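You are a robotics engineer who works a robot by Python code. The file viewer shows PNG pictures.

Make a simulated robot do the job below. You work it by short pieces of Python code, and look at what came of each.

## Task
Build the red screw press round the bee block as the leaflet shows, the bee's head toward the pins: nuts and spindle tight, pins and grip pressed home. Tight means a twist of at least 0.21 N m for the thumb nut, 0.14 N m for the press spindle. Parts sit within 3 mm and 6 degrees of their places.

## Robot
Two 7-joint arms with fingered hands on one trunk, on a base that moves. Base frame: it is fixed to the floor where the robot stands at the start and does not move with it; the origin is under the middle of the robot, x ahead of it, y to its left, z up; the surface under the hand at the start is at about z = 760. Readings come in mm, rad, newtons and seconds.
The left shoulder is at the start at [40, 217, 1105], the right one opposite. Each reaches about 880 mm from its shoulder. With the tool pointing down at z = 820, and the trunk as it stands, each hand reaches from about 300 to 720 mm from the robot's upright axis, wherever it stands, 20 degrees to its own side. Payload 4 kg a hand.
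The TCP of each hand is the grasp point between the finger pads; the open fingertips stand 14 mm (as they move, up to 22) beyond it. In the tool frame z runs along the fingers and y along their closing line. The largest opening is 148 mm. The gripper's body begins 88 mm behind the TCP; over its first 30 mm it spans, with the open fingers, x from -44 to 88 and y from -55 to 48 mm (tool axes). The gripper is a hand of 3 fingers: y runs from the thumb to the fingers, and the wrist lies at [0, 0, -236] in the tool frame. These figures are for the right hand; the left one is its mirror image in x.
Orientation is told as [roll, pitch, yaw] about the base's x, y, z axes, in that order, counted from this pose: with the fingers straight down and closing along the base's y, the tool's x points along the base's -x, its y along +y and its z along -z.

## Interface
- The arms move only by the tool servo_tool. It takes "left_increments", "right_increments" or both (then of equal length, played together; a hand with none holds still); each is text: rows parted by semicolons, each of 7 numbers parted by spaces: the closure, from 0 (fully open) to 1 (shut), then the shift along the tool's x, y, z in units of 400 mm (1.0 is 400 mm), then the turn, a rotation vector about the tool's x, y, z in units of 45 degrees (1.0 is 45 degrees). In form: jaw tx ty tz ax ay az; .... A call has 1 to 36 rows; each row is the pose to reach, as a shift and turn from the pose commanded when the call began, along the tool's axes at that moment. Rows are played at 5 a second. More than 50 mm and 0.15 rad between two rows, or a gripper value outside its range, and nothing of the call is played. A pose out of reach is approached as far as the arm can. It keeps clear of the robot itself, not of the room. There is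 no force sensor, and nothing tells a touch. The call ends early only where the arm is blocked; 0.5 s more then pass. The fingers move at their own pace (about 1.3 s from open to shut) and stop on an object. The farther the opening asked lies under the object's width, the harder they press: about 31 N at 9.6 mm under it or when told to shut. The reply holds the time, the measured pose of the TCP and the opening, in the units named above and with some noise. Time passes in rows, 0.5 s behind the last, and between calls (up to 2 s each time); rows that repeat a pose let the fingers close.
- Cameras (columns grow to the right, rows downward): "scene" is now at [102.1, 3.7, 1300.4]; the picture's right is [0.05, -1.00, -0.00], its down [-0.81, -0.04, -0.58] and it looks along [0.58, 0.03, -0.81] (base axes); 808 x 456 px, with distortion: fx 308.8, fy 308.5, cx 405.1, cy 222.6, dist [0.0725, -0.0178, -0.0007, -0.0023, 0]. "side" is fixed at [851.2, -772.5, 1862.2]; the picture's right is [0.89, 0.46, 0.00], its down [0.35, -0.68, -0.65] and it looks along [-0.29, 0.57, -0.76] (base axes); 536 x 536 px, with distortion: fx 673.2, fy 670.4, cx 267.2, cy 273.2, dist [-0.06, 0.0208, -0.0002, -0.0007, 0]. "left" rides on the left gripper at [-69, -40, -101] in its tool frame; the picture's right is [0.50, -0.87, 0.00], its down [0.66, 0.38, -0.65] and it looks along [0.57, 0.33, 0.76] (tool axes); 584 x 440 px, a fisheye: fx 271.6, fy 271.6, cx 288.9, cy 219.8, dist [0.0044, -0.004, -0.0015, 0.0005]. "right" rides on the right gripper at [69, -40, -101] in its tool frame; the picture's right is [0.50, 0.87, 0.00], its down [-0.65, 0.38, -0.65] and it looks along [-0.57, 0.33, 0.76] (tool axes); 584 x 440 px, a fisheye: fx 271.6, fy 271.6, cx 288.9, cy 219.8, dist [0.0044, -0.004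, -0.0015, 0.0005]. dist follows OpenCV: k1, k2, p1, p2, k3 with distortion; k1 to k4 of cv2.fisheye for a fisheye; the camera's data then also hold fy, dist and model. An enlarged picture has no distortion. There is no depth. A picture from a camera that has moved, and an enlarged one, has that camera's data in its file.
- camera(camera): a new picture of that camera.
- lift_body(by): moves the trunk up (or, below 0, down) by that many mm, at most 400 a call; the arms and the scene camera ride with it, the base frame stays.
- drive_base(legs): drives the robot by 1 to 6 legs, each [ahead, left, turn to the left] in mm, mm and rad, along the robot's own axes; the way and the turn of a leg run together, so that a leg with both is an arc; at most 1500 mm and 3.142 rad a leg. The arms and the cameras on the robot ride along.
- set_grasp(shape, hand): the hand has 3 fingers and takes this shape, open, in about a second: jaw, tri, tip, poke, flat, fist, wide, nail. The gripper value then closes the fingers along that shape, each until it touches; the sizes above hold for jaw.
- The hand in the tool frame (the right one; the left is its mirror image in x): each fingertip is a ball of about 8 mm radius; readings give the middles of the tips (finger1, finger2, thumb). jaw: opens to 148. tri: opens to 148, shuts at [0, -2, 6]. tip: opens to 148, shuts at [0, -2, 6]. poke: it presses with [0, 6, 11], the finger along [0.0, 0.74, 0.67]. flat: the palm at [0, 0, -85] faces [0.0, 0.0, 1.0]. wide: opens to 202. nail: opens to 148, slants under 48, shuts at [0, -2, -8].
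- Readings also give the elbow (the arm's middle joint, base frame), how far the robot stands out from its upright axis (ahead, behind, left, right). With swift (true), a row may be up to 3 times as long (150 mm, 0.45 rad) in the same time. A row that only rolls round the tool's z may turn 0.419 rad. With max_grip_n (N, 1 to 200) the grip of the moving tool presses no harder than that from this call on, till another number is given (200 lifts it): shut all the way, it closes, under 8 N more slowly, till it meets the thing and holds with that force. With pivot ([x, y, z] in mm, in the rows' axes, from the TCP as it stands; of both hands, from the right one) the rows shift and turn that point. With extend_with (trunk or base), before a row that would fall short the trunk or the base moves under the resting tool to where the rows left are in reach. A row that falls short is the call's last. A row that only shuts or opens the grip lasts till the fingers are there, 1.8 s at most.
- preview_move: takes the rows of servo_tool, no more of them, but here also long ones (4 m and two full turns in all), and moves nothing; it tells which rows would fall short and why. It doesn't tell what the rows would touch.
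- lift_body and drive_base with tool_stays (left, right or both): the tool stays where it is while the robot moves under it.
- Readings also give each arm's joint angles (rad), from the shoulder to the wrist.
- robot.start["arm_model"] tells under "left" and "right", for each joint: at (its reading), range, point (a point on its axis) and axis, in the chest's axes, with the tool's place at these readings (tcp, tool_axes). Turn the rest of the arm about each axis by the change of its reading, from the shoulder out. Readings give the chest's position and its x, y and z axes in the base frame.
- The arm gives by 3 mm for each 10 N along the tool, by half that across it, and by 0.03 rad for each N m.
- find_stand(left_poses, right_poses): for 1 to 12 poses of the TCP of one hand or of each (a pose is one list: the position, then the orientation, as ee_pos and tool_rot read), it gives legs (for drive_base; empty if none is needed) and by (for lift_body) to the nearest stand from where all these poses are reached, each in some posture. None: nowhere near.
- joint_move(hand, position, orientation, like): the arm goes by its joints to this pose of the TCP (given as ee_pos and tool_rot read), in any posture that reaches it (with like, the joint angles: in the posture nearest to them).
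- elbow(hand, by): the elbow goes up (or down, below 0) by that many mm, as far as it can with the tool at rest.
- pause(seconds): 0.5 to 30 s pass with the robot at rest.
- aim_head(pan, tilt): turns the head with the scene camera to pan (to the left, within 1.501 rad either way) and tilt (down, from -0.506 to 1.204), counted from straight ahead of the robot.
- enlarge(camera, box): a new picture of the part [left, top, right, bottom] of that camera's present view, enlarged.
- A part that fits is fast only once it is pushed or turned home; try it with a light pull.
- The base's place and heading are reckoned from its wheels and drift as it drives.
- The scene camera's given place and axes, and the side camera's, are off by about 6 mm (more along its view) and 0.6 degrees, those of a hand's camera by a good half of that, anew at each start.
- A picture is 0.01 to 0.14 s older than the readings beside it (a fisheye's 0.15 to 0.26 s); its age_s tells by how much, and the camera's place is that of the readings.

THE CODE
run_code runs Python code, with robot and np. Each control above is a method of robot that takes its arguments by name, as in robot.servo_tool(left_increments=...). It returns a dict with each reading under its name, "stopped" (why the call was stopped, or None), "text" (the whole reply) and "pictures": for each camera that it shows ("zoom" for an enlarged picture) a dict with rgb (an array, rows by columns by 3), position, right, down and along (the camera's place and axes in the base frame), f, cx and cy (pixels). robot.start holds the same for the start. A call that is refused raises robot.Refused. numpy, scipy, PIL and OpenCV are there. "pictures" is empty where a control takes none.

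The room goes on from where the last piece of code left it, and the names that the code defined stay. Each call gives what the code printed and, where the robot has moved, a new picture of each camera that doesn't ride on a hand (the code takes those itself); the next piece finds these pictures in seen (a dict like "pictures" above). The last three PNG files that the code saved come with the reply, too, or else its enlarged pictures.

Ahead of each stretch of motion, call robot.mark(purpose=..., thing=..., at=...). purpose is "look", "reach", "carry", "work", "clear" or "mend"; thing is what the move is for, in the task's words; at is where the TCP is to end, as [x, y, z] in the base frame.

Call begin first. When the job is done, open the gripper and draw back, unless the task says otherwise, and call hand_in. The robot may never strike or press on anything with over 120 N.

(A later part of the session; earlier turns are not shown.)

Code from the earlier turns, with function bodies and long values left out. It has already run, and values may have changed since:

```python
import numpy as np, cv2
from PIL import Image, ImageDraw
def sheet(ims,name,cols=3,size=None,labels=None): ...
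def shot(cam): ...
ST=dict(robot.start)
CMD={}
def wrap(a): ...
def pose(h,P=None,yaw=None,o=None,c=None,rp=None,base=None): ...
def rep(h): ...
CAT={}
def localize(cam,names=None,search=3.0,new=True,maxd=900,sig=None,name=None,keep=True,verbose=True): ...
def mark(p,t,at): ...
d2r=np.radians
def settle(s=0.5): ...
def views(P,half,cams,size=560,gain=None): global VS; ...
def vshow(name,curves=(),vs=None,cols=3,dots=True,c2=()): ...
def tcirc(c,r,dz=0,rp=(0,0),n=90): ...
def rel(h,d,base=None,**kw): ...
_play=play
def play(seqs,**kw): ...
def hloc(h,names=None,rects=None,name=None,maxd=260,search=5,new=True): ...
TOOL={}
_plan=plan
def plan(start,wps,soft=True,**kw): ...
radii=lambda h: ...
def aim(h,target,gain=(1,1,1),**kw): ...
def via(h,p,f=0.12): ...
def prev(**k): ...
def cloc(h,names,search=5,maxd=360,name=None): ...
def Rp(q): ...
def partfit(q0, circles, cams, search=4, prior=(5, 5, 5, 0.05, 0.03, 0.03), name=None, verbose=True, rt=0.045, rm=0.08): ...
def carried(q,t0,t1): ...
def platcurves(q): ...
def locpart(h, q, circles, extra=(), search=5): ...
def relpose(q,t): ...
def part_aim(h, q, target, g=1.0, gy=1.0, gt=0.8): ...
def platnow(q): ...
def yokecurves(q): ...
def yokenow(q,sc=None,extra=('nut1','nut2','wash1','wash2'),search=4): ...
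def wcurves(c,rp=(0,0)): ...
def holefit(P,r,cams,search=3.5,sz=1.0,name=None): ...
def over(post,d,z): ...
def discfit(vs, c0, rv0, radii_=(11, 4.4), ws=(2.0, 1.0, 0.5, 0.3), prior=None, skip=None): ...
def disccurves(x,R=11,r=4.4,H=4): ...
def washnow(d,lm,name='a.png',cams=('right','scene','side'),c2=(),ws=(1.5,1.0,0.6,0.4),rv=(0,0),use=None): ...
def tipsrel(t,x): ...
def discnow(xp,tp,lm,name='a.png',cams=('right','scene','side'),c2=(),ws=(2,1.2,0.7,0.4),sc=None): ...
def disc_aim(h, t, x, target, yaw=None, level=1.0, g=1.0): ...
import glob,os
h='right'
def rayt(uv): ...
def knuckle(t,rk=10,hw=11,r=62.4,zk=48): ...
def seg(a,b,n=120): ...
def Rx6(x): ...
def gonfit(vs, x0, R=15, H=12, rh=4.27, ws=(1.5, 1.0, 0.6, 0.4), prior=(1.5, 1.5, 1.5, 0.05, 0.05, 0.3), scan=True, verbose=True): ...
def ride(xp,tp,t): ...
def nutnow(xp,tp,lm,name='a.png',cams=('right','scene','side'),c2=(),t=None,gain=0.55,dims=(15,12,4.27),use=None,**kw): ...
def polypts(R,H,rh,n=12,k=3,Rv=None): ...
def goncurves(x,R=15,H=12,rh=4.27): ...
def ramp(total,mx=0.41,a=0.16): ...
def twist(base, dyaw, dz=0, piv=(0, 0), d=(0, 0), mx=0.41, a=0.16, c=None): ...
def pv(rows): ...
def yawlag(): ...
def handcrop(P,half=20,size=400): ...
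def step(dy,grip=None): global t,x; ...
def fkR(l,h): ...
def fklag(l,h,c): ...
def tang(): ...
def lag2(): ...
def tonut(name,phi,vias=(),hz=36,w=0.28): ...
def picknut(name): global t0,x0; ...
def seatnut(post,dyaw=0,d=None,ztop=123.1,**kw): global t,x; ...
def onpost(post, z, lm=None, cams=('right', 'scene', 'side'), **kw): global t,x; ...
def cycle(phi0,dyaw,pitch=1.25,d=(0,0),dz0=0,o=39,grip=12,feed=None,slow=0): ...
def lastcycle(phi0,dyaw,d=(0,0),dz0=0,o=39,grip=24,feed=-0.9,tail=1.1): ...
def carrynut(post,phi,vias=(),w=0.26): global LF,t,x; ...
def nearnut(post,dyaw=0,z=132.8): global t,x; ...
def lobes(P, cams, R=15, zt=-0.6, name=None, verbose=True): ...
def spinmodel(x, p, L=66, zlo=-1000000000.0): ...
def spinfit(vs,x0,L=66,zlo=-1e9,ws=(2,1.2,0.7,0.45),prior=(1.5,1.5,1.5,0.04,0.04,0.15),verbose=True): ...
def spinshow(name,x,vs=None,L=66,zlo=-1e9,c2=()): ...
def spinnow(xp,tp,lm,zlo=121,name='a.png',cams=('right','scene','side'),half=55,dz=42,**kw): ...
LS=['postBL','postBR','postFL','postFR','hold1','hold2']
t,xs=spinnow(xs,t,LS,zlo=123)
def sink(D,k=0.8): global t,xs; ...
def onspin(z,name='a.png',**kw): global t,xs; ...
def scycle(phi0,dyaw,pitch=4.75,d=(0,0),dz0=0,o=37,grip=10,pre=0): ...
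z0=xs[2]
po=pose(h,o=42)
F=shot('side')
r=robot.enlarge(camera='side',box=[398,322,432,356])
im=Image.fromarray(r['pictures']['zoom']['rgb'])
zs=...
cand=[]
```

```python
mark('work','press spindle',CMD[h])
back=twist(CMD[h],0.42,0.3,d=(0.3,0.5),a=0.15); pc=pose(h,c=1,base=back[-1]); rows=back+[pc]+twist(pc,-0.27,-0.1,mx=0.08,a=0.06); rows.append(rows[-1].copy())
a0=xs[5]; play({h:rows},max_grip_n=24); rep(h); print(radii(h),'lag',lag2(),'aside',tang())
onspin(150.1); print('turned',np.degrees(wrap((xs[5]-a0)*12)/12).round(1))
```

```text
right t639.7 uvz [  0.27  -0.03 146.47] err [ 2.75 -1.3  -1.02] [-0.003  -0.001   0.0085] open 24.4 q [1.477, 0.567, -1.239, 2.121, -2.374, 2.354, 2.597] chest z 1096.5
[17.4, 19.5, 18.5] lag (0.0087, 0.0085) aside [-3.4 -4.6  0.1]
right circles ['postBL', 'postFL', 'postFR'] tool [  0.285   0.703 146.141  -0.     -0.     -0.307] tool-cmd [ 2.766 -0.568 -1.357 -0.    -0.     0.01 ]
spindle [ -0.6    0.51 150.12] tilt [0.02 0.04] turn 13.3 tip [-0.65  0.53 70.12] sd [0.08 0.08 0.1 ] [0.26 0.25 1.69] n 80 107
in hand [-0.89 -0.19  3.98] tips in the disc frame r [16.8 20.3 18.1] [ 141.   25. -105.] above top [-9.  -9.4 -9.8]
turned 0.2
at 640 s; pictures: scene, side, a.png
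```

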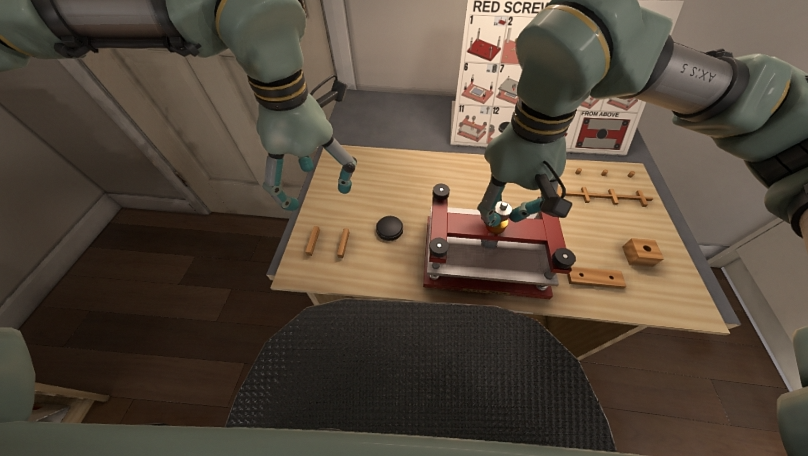

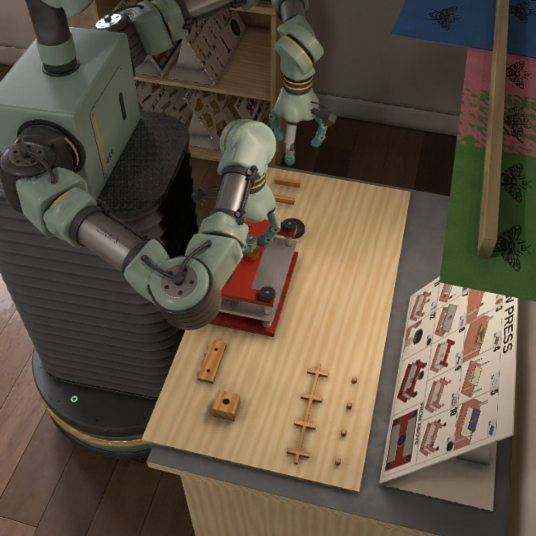

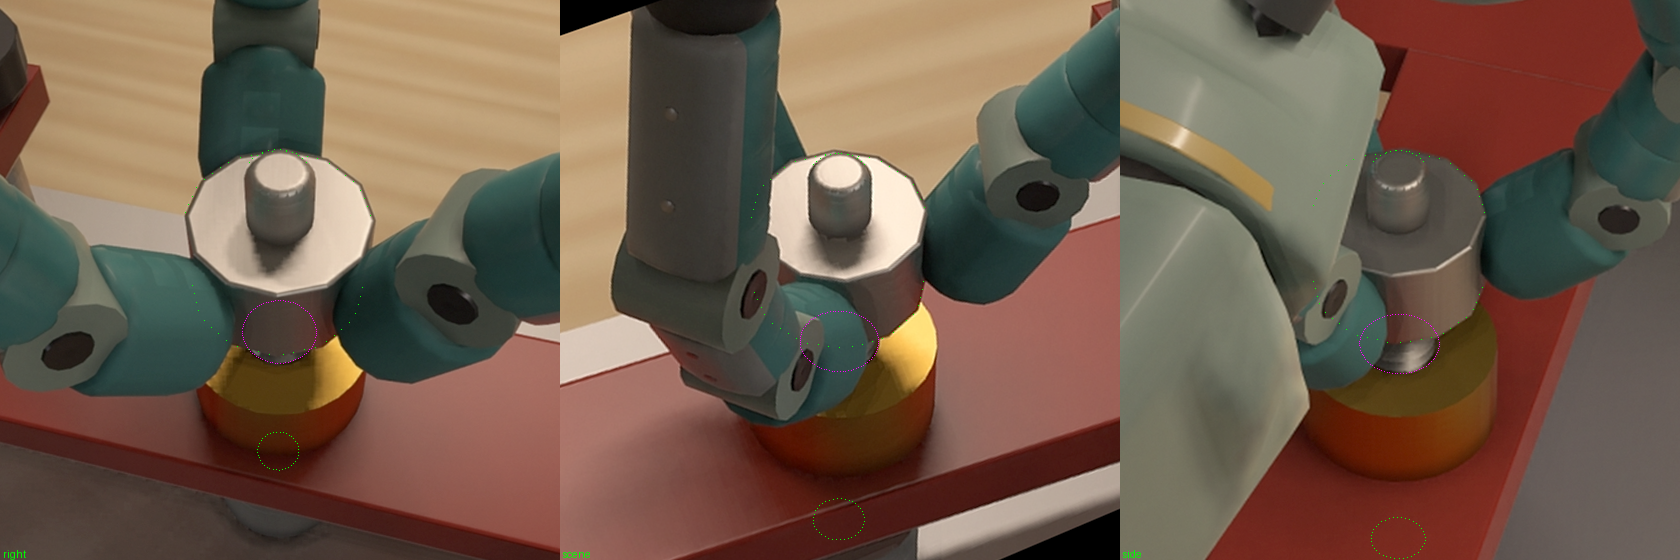

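```python
localize('scene',LS); shot('left'); 
try: tl=hloc('left',LS,maxd=420)
except Exception as e: print(e)
G=np.array([45,185,14.]); vs=views(G-[0,0,5],42,['left','scene','side'],size=600,gain=0.45)
vshow('a.png',[tcirc(G,25),tcirc([45,185,0],27.5)],c2=[tcirc([45,185,10],27.5)])
print(CMD['left'],ST['left_joint angles'])
```

```text
loc scene 5 shift [ 0.16 -0.22 -0.01] [-0.0001  0.0002  0.0002] res 0.02 ['postBL', 'postFL', 'postFR', 'hold1', 'hold2']
edges left 32 of 55 circles 0 shift [-1.04  1.04 -0.  ] [ 0.0006  0.0004 -0.0004] sd [1.36 1.28 1.7 ] {'base2': -0.04, 'base3': 0.0}
left tool [ 19.563 300.384 149.932   0.002   0.006   0.005] tool-cmd [-0.437  0.384 -0.068  0.002  0.006  0.005]
[ 20.     300.     150.       0.       0.       0.       0.4865] [1.847, 0.709, -1.73, 2.019, -1.944, 1.815, -0.894]
at 640 s; pictures: a.png
```

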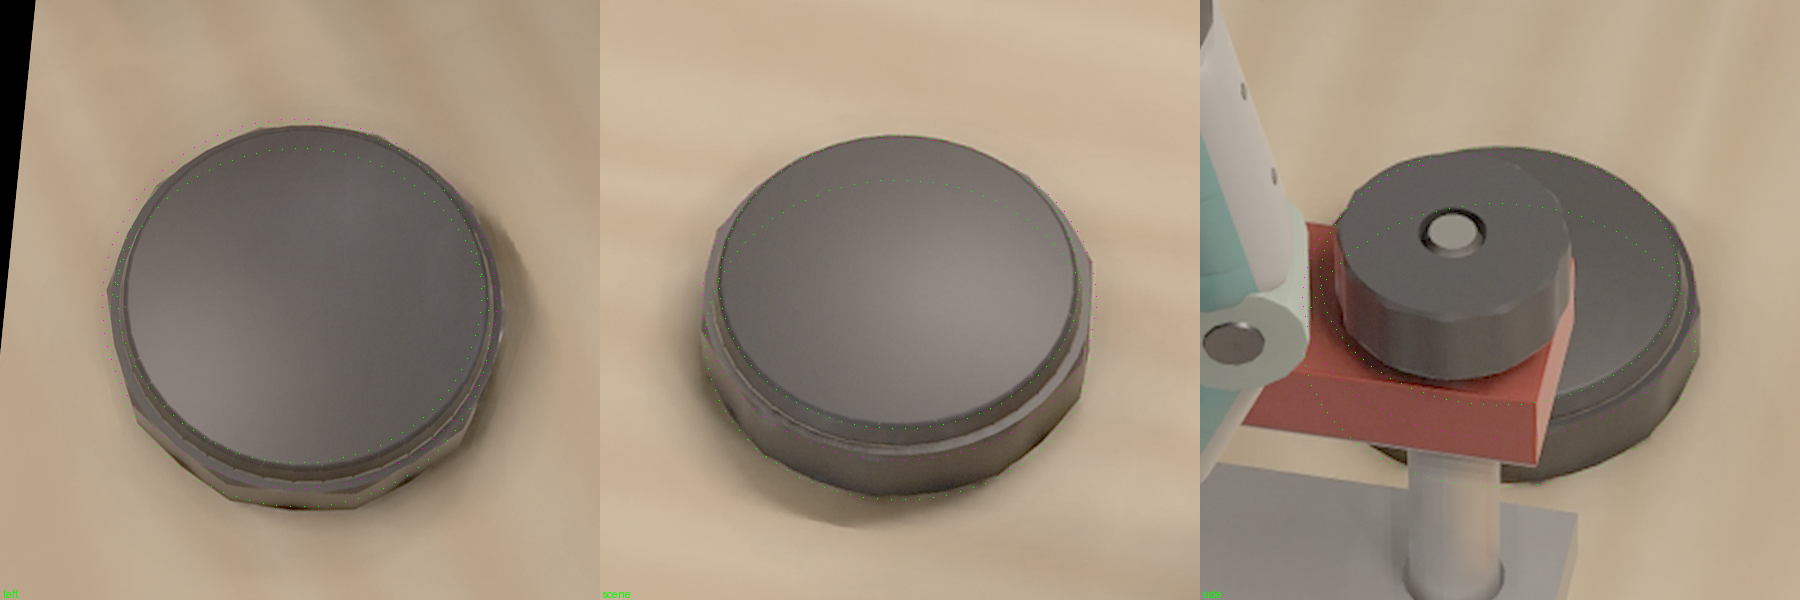

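```python
_polypts=polypts
def polypts(R,H,rh,n=12,k=3,Rv=None):
    if R<20: return _polypts(R,H,rh,n,k,Rv)
    L,Tn,N,B=_polypts(R,H,0,n,k,R-GV); m=B.copy(); L,Tn,N,B=[list(a[m]) for a in (L,Tn,N,B)]
    for a in np.linspace(0,2*np.pi,90,endpoint=False): L.append([rh*np.cos(a),rh*np.sin(a),0]); Tn.append([-np.sin(a),np.cos(a),0]); N.append([0,0,1.]); B.append(False)
    return np.array(L),np.array(Tn),np.array(N),np.array(B)
GV=1.1
for R,H,rc in ((27,14,25),(27,14,24.8),(27.3,14,25),(27,13.5,25),(27,14.5,25),(27,14,25.2)):
    print((R,H,rc),end=' '); y=gonfit(vs[1:],np.r_[45,185,H,0,0,0],R,H,rc,prior=(1,1,0.1,.003,.003,.3),ws=(1,0.6,0.4),scan=False)
y=gonfit(vs[1:],np.r_[45,185,14,0,0,0],27,14,25,prior=(1,1,1,.003,.003,.3),ws=(1,0.6,0.4)); vshow('a.png',goncurves(y,27,14,25),vs=vs[1:])
```

```text
(27, 14, 25) gon [ 44.87 185.27  14.09] tilt [-0.  -0.1] turn 7.9 sd [0.06 0.05 0.06] [0.1 0.1 0.9] n 130 212
(27, 14, 24.8) gon [ 45.4  185.65  13.97] tilt [-0.2  0.1] turn 4.2 sd [0.06 0.06 0.07] [0.1 0.1 0.8] n 123 213
(27.3, 14, 25) gon [ 44.98 185.31  14.03] tilt [-0.  -0.1] turn 2.9 sd [0.06 0.05 0.07] [0.1 0.1 0.8] n 135 215
(27, 13.5, 25) gon [ 45.24 185.36  13.61] tilt [ 0.1 -0.1] turn 13.7 sd [0.05 0.05 0.07] [0.1 0.1 0.8] n 131 202
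(27, 14.5, 25) gon [ 44.74 185.19  14.41] tilt [ 0.  -0.1] turn 1.2 sd [0.05 0.05 0.06] [0.1 0.1 0.8] n 147 221
(27, 14, 25.2) gon [ 45.06 185.18  13.95] tilt [-0.   0.1] turn 1.1 sd [0.05 0.05 0.06] [0.1 0.1 0.9] n 139 212
gon [ 44.75 185.22  14.29] tilt [ 0.  -0.1] turn 19.7 sd [0.05 0.05 0.07] [0.1 0.1 0.9] n 152 216
at 640 s; pictures: a.png
```

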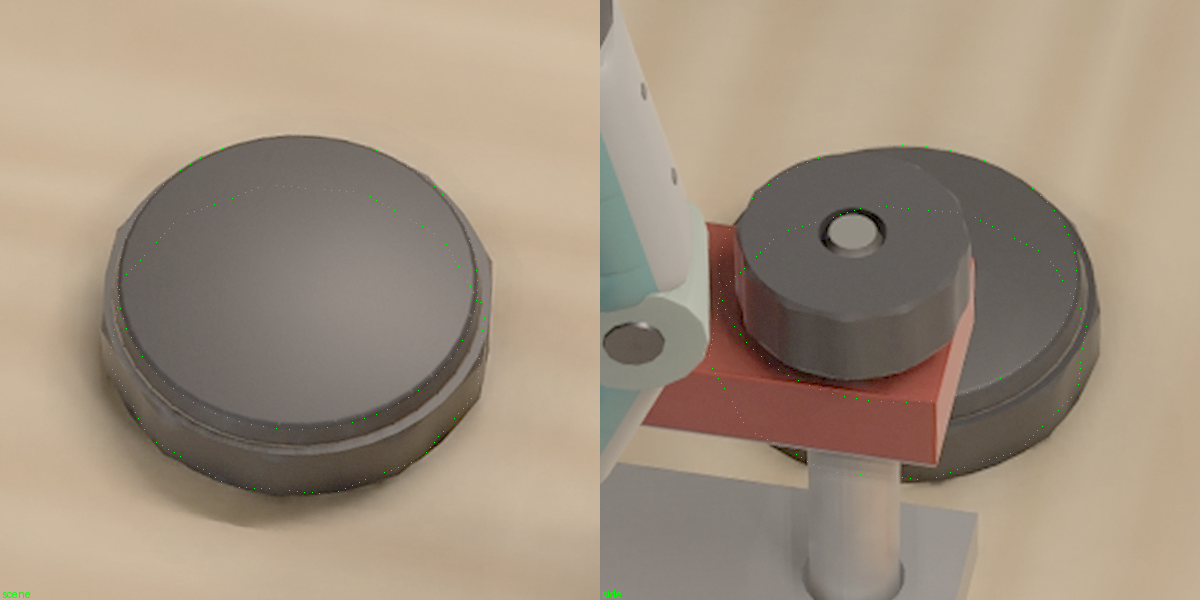

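```python
R_='right'; L_='left'
po=pose(R_,o=46); up=rel(R_,[0,0,48],base=po); pb=pose(R_,[-20,-290,185],d2r(40),o=70,rp=(0,0))
rr=plan(po,[up,pb],v=40,rnd=22)
gl=pose(L_,[44,185,37],d2r(60),o=74); rl=plan(CMD[L_],[pose(L_,[40,200,95],d2r(45),o=74),gl],v=30,rnd=25)
prev(right=[po]+rr,left=[CMD[L_]]+rl)
mark('clear','press spindle',pb); play({R_:[po]}); print('spring-back',lag2())
mark('reach','grip',gl); play({R_:rr,L_:rl}); rep(R_); rep(L_)
h='left'
localize('scene',LS); 
GD=(27.1,14.2,25.0)
CAT['grip']=dict(P=np.array([45,185,14.1]),r=25.0,pol=0)
t=hloc(h,LS+['grip'],maxd=330,name='b.png'); CAT.pop('grip')
vs=views([45,185,9],42,['left','scene','side'],size=520,gain=0.45); y=gonfit(vs,np.r_[45,185,14.2,0,0,0],*GD,prior=(1,1,1,.003,.003,.3),ws=(1,0.6,0.4)); vshow('a.png',goncurves(y,*GD)); tipsrel(t,y[:5])
```

```text
rows {'right': 14, 'left': 13} ok
spring-back (0.0006, 0.0005)
right t644.8 uvz [ -18.54 -292.13  184.37] err [ 1.46 -2.13 -0.63] [ 0.008   0.003  -0.0042] open 68.8 q [1.787, 1.351, -1.492, 2.039, -2.213, 2.271, 0.813] chest z 1096.7
left t644.8 uvz [ 45.07 182.47  36.67] err [ 1.07 -2.53 -0.33] [ 0.001   0.001  -0.0013] open 73.7 q [1.51, 0.394, -1.656, 1.833, -2.21, 1.782, 0.319] chest z 1096.7
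loc scene 6 shift [ 0.17 -0.2   0.07] [-0.      0.0004  0.0002] res 0.02 ['postBL', 'postBR', 'postFL', 'postFR', 'hold1', 'hold2']
edges left 29 of 117 circles 0 shift [-0.52  0.87 -1.02] [ 0.0003  0.     -0.0006] sd [0.77 0.71 0.84] {'base3': -0.04, 'base0': 0.01}
left tool [ 42.495 184.116  36.638   0.001   0.002   1.044] tool-cmd [-1.505 -0.884 -0.362  0.001  0.002 -0.003]
gon [ 44.76 185.32  14.26] tilt [ 0.  -0.1] turn 1.9 sd [0.04 0.05 0.06] [0.1 0.1 0.9] n 144 274
in hand [  2.27   1.2  -22.38] tips in the disc frame r [43.5 46.8 43.7] [  94. -150.  -34.] above top [16.5 16.1 16.1]
at 645 s; pictures: scene, side, b.png, a.png
```

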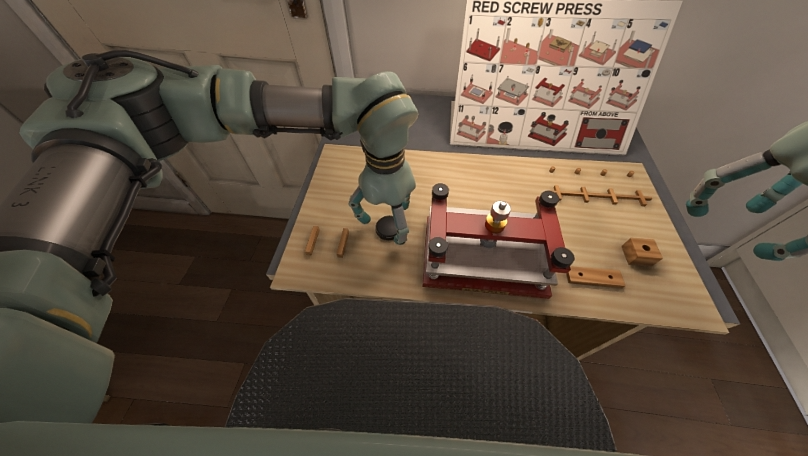

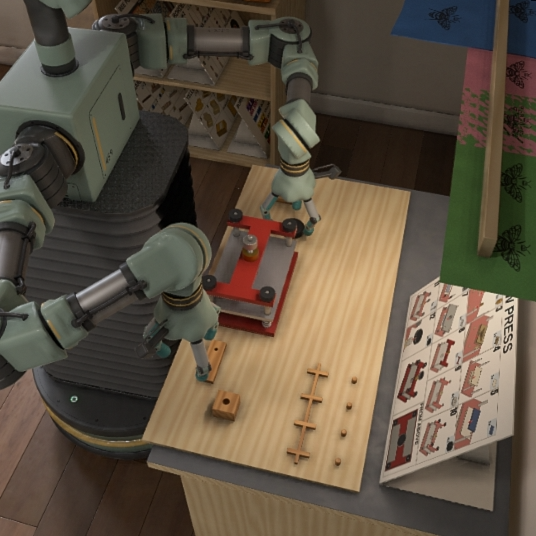

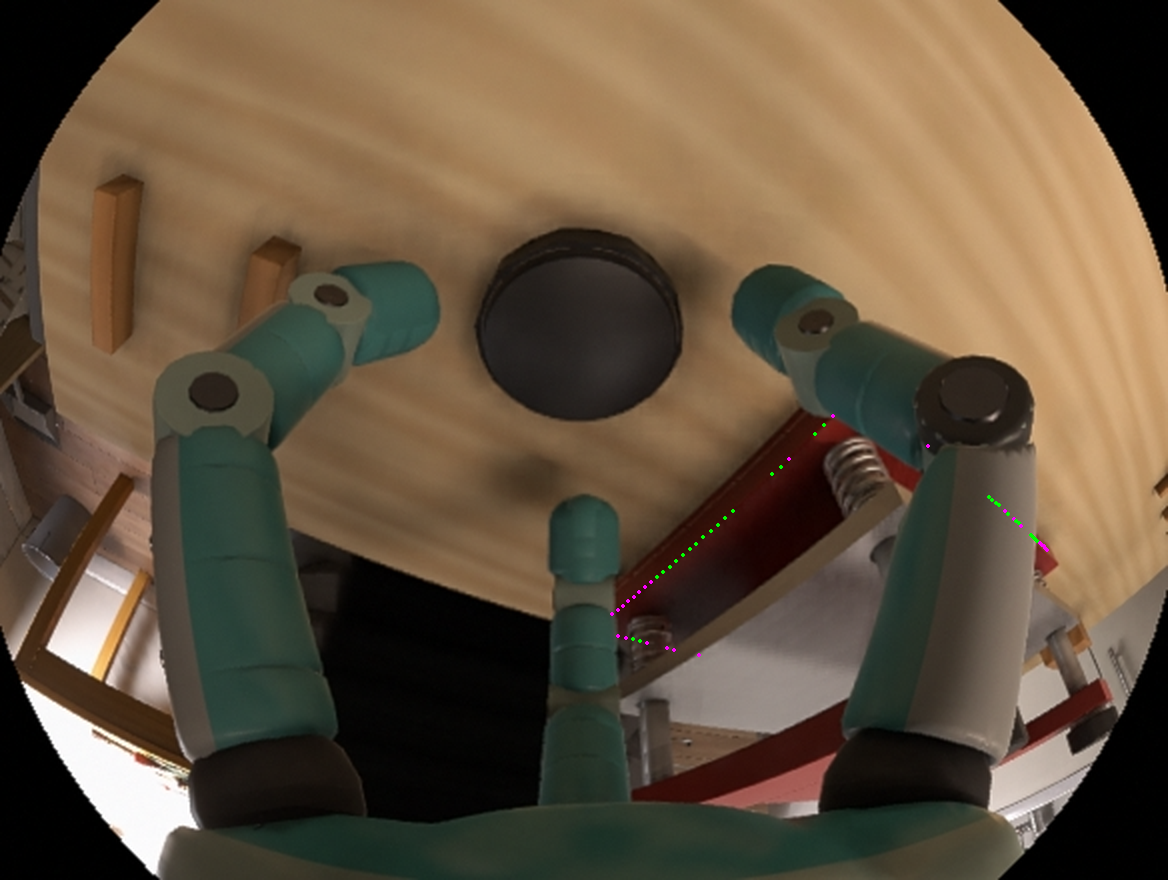

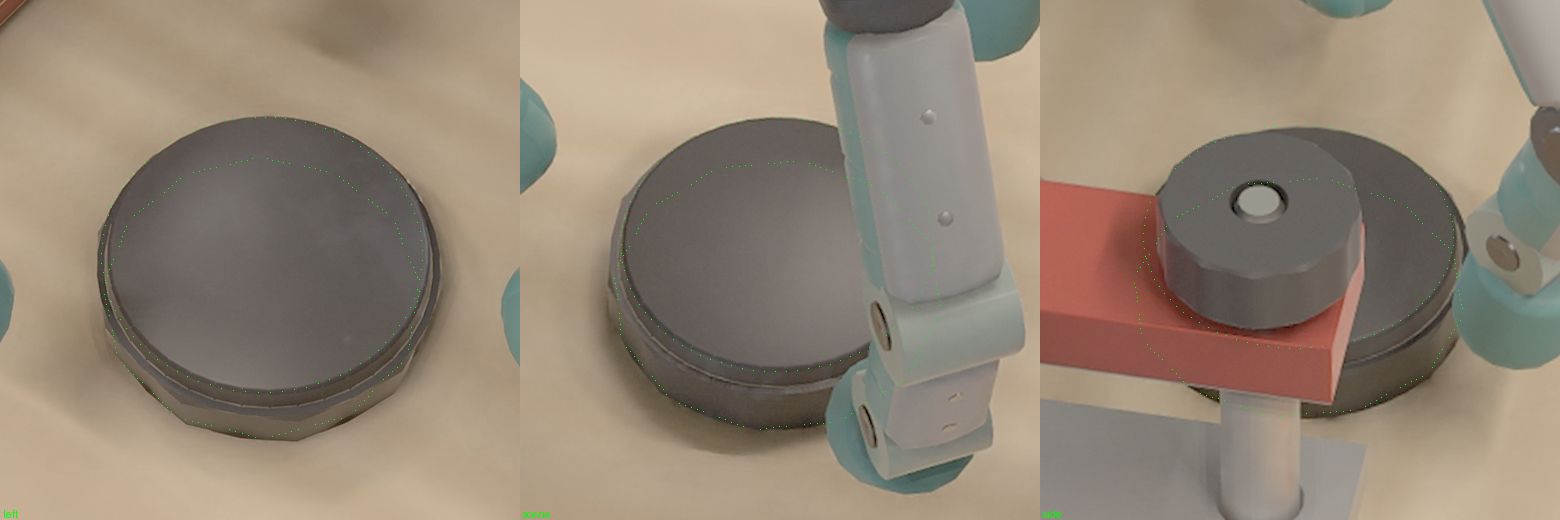

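```python
import inspect
import glob,os
print(os.getcwd()); 
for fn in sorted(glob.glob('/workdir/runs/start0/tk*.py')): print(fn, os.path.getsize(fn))
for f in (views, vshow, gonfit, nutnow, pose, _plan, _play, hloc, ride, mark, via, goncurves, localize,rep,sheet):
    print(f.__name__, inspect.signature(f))
vs=views(np.array([45,185,10.]),50,('left','scene','side'))
print(type(vs), len(vs))
```

```text
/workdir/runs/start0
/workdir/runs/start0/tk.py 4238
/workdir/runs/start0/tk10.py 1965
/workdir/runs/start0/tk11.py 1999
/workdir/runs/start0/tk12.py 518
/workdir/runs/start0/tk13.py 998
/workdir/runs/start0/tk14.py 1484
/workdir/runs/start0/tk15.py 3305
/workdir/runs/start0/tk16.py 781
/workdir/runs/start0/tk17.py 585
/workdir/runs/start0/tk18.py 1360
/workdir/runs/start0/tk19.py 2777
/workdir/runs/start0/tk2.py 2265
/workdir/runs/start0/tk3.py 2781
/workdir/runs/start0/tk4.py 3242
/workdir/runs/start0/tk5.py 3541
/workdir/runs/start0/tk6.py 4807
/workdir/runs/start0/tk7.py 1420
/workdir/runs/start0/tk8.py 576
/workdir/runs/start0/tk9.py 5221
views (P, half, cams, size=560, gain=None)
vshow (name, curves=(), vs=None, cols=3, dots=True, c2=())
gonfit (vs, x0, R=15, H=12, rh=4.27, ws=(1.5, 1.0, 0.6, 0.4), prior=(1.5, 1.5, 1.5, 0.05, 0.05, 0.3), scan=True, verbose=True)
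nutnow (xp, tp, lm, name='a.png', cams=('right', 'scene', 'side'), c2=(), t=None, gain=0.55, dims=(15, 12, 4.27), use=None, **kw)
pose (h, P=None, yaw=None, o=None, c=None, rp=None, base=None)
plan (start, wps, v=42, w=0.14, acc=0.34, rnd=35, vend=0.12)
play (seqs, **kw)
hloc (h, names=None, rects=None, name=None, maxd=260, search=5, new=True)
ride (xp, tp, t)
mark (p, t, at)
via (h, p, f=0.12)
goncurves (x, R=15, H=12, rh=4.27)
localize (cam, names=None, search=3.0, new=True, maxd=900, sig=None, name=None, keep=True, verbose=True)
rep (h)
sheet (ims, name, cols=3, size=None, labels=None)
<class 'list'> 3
at 645 s; pictures: 5508_zoom.png, 5509_zoom.png, 5510_zoom.png
```

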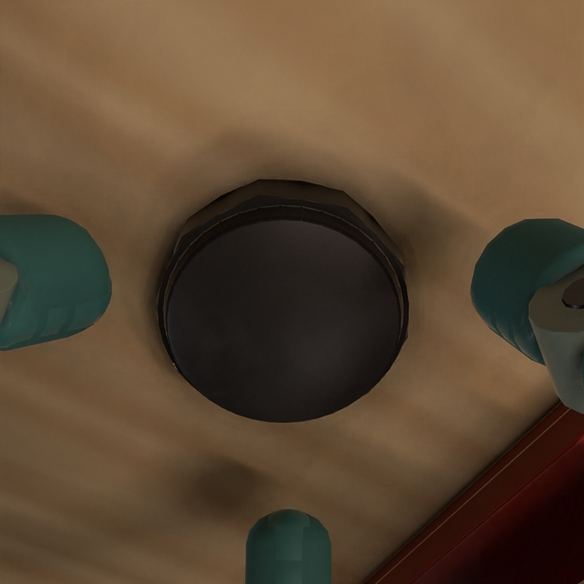

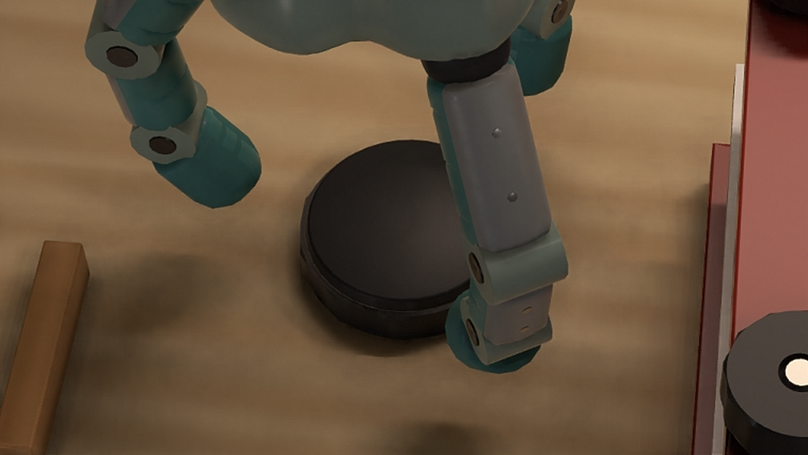

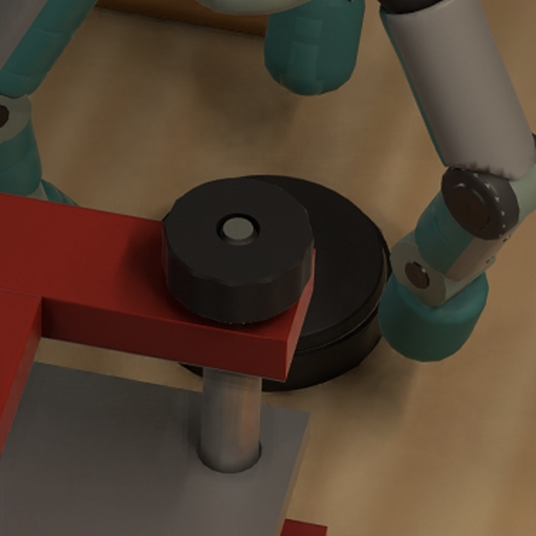

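```python
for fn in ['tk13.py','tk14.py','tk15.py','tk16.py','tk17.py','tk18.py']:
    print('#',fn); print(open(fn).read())
print(ST['left_fingertips'], radii('left'))
```

```text
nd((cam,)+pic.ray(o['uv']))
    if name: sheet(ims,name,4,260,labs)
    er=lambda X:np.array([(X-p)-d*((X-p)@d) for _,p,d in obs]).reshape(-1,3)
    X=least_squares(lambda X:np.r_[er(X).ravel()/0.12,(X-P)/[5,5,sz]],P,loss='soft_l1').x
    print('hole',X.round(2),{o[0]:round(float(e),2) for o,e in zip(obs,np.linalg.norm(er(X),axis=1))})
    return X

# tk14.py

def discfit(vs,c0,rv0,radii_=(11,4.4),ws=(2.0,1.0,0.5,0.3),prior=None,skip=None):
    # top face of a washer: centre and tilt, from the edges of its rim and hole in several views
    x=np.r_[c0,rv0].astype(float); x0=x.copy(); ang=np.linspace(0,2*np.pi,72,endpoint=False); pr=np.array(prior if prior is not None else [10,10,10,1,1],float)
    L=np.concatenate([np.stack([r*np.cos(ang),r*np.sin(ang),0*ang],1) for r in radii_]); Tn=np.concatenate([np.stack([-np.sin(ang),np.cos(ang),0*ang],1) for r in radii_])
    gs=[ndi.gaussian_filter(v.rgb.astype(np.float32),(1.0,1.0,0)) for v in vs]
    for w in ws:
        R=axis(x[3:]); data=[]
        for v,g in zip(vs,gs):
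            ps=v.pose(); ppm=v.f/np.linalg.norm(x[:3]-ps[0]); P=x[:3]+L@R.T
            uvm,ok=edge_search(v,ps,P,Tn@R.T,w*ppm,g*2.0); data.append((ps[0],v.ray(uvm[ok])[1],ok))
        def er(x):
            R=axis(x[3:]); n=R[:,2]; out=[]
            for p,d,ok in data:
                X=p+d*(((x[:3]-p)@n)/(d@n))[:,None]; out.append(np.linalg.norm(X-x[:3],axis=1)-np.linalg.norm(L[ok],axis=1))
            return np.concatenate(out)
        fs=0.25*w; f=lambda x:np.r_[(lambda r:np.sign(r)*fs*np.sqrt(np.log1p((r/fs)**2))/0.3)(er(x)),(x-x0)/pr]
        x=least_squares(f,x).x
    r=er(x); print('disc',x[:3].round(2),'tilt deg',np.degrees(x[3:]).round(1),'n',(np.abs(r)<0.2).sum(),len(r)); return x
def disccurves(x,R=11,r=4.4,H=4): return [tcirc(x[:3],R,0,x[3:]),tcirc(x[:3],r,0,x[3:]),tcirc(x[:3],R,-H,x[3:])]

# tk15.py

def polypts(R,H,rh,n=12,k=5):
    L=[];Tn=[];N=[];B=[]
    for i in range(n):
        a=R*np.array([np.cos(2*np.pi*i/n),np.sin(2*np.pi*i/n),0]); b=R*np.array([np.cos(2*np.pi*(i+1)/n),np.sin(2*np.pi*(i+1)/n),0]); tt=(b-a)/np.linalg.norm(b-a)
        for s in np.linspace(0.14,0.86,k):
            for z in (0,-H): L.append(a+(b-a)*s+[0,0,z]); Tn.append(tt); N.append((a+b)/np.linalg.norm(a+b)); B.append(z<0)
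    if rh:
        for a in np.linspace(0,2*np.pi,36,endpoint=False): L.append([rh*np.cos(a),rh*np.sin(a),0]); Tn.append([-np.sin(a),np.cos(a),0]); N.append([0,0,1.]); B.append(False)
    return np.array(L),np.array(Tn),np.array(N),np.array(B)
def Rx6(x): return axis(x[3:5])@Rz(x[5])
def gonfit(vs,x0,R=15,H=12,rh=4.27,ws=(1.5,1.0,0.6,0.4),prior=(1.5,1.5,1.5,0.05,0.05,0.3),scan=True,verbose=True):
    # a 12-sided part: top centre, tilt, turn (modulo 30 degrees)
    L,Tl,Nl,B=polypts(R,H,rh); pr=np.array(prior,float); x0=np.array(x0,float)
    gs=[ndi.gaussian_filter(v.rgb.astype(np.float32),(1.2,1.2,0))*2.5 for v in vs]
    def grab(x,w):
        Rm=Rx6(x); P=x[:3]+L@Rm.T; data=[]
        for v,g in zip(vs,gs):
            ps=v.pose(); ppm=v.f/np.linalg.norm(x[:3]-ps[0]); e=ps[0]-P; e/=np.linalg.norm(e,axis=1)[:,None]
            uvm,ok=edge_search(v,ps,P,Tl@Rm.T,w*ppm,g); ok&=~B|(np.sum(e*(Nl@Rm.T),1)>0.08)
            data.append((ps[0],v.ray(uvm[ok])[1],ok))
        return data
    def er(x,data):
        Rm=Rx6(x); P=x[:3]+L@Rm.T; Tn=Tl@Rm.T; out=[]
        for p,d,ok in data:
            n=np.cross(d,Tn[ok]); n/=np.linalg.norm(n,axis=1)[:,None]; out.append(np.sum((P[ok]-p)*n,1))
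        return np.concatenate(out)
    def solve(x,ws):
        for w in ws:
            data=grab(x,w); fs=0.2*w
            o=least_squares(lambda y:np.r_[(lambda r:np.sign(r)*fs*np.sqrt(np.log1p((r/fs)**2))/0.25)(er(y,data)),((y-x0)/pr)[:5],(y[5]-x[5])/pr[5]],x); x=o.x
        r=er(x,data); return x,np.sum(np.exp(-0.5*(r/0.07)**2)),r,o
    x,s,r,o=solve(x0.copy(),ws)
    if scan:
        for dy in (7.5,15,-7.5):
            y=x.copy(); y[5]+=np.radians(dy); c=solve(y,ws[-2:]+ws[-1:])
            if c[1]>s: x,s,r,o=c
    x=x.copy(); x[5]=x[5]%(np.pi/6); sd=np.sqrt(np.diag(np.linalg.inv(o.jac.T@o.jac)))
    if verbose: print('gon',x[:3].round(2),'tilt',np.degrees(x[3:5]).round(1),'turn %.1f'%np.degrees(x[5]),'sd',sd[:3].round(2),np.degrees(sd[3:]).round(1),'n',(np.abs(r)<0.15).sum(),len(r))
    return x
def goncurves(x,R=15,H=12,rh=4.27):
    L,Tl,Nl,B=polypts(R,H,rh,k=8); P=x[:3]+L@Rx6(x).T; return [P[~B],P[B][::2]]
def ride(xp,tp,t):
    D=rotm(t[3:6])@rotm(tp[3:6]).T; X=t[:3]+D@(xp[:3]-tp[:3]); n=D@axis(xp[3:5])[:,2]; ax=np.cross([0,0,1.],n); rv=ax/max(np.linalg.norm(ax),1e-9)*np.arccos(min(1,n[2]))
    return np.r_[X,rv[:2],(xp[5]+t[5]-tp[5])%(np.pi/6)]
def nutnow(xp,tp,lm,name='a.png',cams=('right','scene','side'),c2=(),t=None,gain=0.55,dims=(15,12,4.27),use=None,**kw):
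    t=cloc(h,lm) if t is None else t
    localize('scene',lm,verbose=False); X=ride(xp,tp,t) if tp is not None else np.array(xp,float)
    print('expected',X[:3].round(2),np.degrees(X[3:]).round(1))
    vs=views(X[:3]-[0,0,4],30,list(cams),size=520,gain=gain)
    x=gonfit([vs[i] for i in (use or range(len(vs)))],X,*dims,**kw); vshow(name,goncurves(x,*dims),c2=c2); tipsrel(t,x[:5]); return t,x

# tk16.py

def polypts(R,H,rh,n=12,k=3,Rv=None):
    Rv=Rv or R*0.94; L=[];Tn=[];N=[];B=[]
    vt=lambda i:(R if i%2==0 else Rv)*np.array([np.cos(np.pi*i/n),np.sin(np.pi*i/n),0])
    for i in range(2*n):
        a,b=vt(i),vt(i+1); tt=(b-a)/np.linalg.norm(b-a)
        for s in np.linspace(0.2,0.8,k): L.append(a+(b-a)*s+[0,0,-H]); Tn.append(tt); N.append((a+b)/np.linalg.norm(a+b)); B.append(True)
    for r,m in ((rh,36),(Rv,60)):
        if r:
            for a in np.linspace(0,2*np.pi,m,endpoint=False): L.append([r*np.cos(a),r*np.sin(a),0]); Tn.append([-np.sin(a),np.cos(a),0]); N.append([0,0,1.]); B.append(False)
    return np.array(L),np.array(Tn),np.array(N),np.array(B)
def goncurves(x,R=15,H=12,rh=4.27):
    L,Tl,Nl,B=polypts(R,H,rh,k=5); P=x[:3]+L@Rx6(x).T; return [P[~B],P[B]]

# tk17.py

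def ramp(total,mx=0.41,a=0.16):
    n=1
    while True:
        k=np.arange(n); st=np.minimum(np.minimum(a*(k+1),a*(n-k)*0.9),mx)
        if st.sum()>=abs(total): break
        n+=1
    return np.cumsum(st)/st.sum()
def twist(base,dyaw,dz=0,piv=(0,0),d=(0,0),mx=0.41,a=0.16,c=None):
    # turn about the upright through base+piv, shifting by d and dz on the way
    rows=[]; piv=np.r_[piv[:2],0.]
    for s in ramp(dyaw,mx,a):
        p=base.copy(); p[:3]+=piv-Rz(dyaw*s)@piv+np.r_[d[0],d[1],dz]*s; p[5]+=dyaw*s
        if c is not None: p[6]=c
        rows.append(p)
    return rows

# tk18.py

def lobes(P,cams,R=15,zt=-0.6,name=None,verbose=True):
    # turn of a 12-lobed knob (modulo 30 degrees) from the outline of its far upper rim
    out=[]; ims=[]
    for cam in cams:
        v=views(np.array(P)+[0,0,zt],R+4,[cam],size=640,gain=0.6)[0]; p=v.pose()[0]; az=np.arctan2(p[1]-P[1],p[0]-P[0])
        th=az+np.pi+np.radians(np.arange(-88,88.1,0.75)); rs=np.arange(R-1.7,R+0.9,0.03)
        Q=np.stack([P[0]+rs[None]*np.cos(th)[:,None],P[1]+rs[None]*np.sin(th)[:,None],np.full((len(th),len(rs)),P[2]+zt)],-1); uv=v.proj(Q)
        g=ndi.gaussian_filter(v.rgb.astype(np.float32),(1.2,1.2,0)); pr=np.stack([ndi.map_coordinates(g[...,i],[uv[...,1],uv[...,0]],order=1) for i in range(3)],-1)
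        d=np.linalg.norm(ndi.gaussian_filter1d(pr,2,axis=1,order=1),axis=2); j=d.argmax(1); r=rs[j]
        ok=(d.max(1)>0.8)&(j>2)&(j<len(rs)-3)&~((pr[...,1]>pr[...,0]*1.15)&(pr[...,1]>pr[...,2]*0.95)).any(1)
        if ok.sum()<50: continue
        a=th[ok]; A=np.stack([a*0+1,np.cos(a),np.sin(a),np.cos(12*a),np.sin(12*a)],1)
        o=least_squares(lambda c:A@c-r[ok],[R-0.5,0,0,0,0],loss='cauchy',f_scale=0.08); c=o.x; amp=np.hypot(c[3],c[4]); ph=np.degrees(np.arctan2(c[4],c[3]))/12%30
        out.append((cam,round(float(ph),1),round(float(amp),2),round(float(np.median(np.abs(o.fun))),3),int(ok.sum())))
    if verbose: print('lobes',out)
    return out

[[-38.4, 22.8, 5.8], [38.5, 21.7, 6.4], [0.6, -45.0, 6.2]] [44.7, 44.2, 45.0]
at 645 s; pictures: none, as the robot has not moved
```

```python
t=hloc('left')
vs=views(np.array([45,185,10.]),36,('left','scene','side'),size=560,gain=0.6)
yl=gonfit(vs[:1],y,*GD,prior=(3,3,0.3,0.005,0.005,0.3))
ys=gonfit(vs[1:],y,*GD,prior=(3,3,0.3,0.005,0.005,0.3))
vshow('a.png',goncurves(yl,*GD),c2=goncurves(ys,*GD))
tipsrel(TOOL['left'],yl[:5])
print(TOOL['left'])
```

```text
edges left 25 of 72 circles 0 shift [ 0.4   0.37 -1.5 ] [ 0.0004 -0.0005 -0.0001] sd [0.7  0.76 0.88] {'base3': -0.03, 'base0': 0.02}
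left tool [ 43.483 183.583  36.122   0.001   0.002   1.045] tool-cmd [-0.517 -1.417 -0.878  0.001  0.002 -0.003]
gon [ 45.16 185.29  14.1 ] tilt [ 0.2 -0.3] turn 28.2 sd [0.12 0.07 0.2 ] [0.2 0.2 1.6] n 67 100
gon [ 45.29 185.39  13.78] tilt [0.1 0.1] turn 8.2 sd [0.05 0.07 0.08] [0.2 0.2 1.1] n 118 164
in hand [  1.68   1.71 -22.02] tips in the disc frame r [43.1 46.4 44.5] [  93. -149.  -34.] above top [16.  16.  15.7]
[ 43.4831 183.5827  36.1219   0.0009   0.0016   1.0446]
at 645 s; pictures: a.png
```

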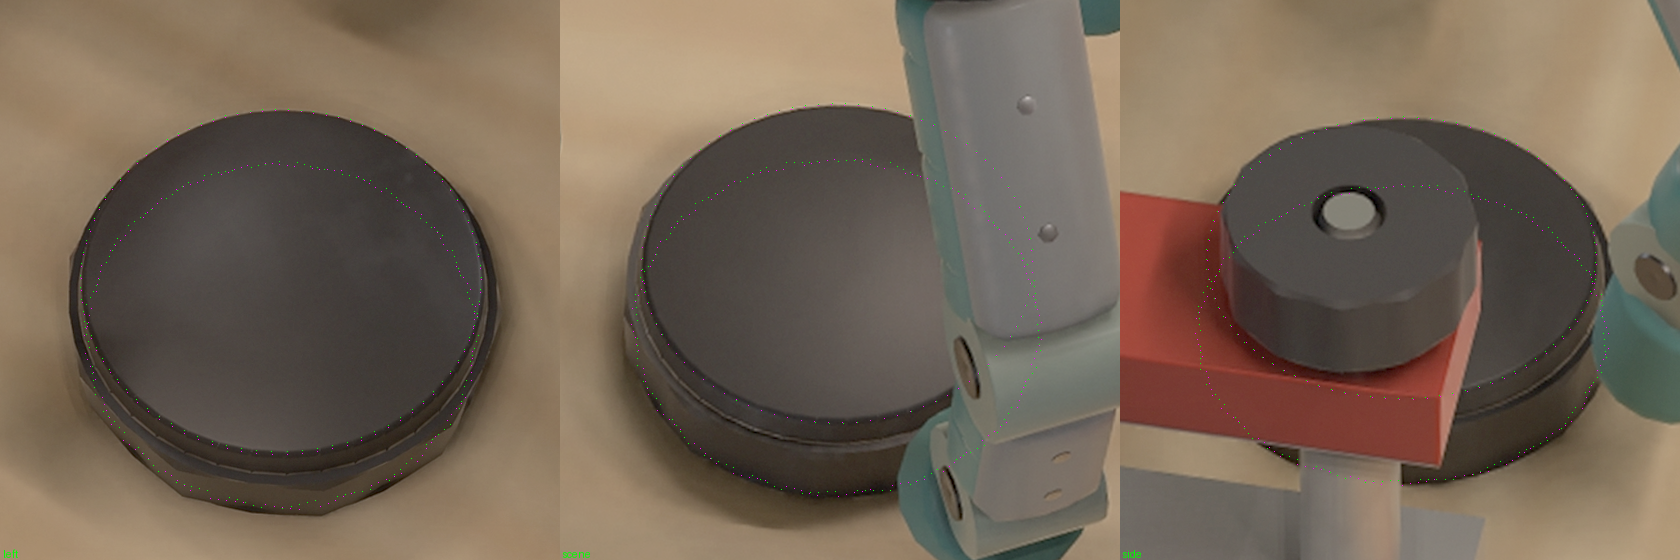

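```python
mark('reach','black grip',(45.2,185.3,14.3))
p=aim('left',(45.2,185.3,14.4),o=64)
rows=plan(CMD['left'],[p],v=14)
print(len(rows),p.round(2))
r=play({'left':rows}); rep('left')
settle(0.5)
t=hloc('left')
vs=views(np.array([45,185,10.]),42,('left','scene','side'),size=560,gain=0.6)
yl=gonfit(vs[:1],y,*GD,prior=(3,3,0.3,0.005,0.005,0.3))
ys=gonfit(vs[1:],y,*GD,prior=(3,3,0.3,0.005,0.005,0.3))
vshow('a.png',goncurves(yl,*GD),c2=goncurves(ys,*GD))
tipsrel(TOOL['left'],yl[:5]); print(ST['left_fingertips'])
```

```text
6 [ 45.72 186.72  15.28   0.     0.     1.05   0.57]
left t646.2 uvz [ 44.43 184.57  16.57] err [-1.28 -2.15  1.3 ] [ 0.001   0.001  -0.0013] open 63.2 q [1.475, 0.396, -1.674, 1.819, -2.234, 1.752, 0.323] chest z 1096.7
edges left 29 of 77 circles 0 shift [ 0.48  0.2  -0.4 ] [ 0.0001 -0.0002 -0.0002] sd [0.73 0.73 0.77] {'base3': -0.01, 'base2': 0.05, 'base0': -0.0}
left tool [ 43.944 185.579  15.037   0.002   0.001   1.045] tool-cmd [-1.773 -1.138 -0.241  0.002  0.001 -0.002]
gon [ 45.81 185.41  14.16] tilt [ 0.  -0.1] turn 29.3 sd [0.09 0.07 0.16] [0.2 0.2 0.9] n 90 111
gon [ 44.85 185.38  14.38] tilt [ 0.1 -0. ] turn 29.6 sd [0.06 0.06 0.09] [0.2 0.2 1.1] n 103 165
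in hand [ 1.87 -0.17 -0.87] tips in the disc frame r [40.1 41.2 37.9] [  93. -151.  -31.] above top [-4.3 -4.7 -5.2]
[[-34.4, 20.2, 5.2], [34.5, 19.5, 5.7], [-0.2, -39.6, 6.0]]
at 647 s; pictures: scene, side, a.png
```

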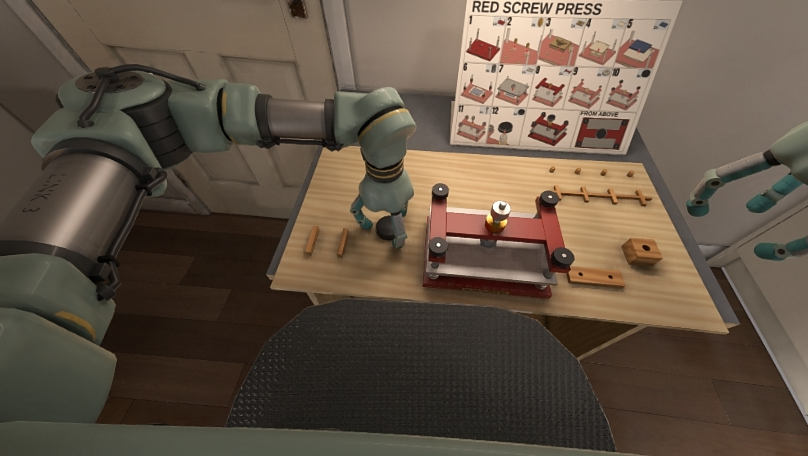

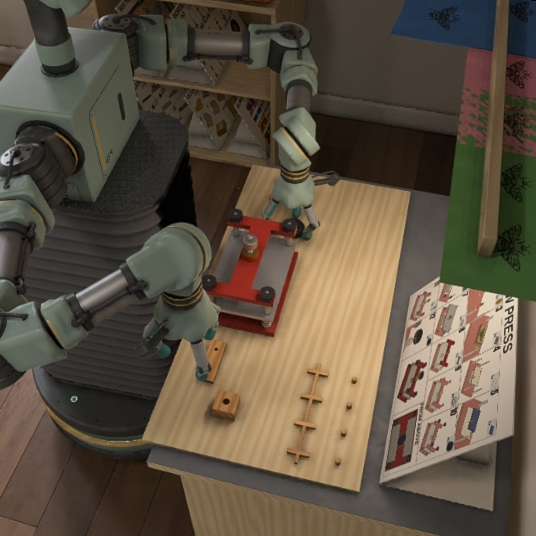

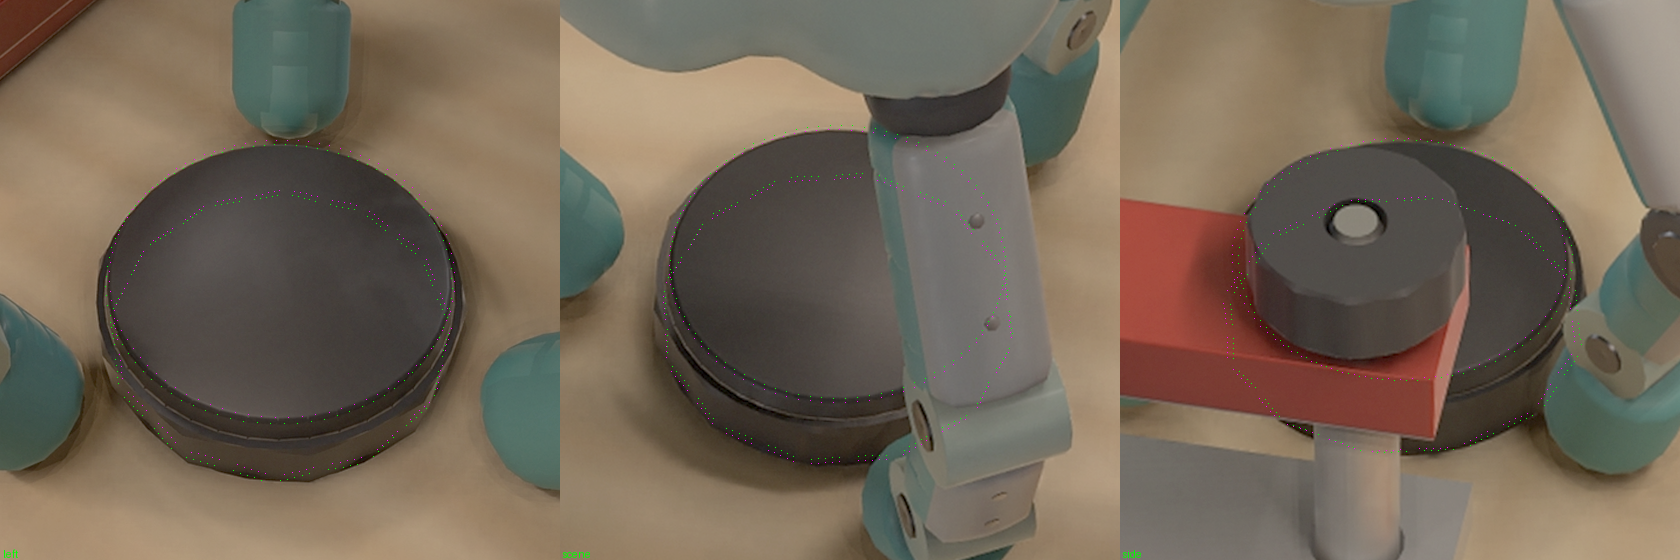

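```python
mark('reach','black grip',(45.2,185.3,13.8))
p=rel('left',(1.7,0,-1.5),o=60); q=p.copy(); q[6]=1.0
r=play({'left':[p,p,q,q]},max_grip_n=22); rep('left'); print(ST['left_fingertips'],radii('left'))
t=hloc('left')
vs=views(np.array([45,185,10.]),42,('left','scene','side'),size=560,gain=0.6)
yl=gonfit(vs[:1],y,*GD,prior=(3,3,0.3,0.02,0.02,0.3))
ys=gonfit(vs[1:],y,*GD,prior=(3,3,0.3,0.02,0.02,0.3))
vshow('a.png',goncurves(yl,*GD),c2=goncurves(ys,*GD))
tipsrel(TOOL['left'],yl[:5])
```

```text
left t648.3 uvz [ 47.38 183.98  14.97] err [-0.04 -2.74  1.2 ] [ 0.001   0.001  -0.0013] open 51.2 q [1.473, 0.393, -1.674, 1.81, -2.234, 1.749, 0.319] chest z 1096.7
[[-27.9, 17.0, 5.7], [27.5, 15.7, 5.2], [0.3, -31.7, 5.3]] [32.7, 31.7, 31.7]
edges left 23 of 76 circles 0 shift [-0.59 -0.03 -1.19] [ 0.0001 -0.0004 -0.0006] sd [0.76 0.85 0.84] {'base3': -0.01, 'base0': 0.07}
left tool [ 45.492 184.601  13.599   0.001   0.001   1.046] tool-cmd [-1.925 -2.116 -0.179  0.001  0.001 -0.001]
gon [ 46.47 185.59  14.31] tilt [ 0.  -0.4] turn 1.7 sd [0.13 0.1  0.19] [0.3 0.3 1.5] n 67 84
gon [ 45.36 187.33  14.01] tilt [ 0.8 -1.9] turn 26.6 sd [0.07 0.1  0.11] [0.3 0.3 1.4] n 65 117
in hand [0.97 0.99 0.71] tips in the disc frame r [31.7 33.1 31.4] [  93. -149.  -33.] above top [-6.4 -5.6 -6.2]
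at 648 s; pictures: scene, side, a.png
```

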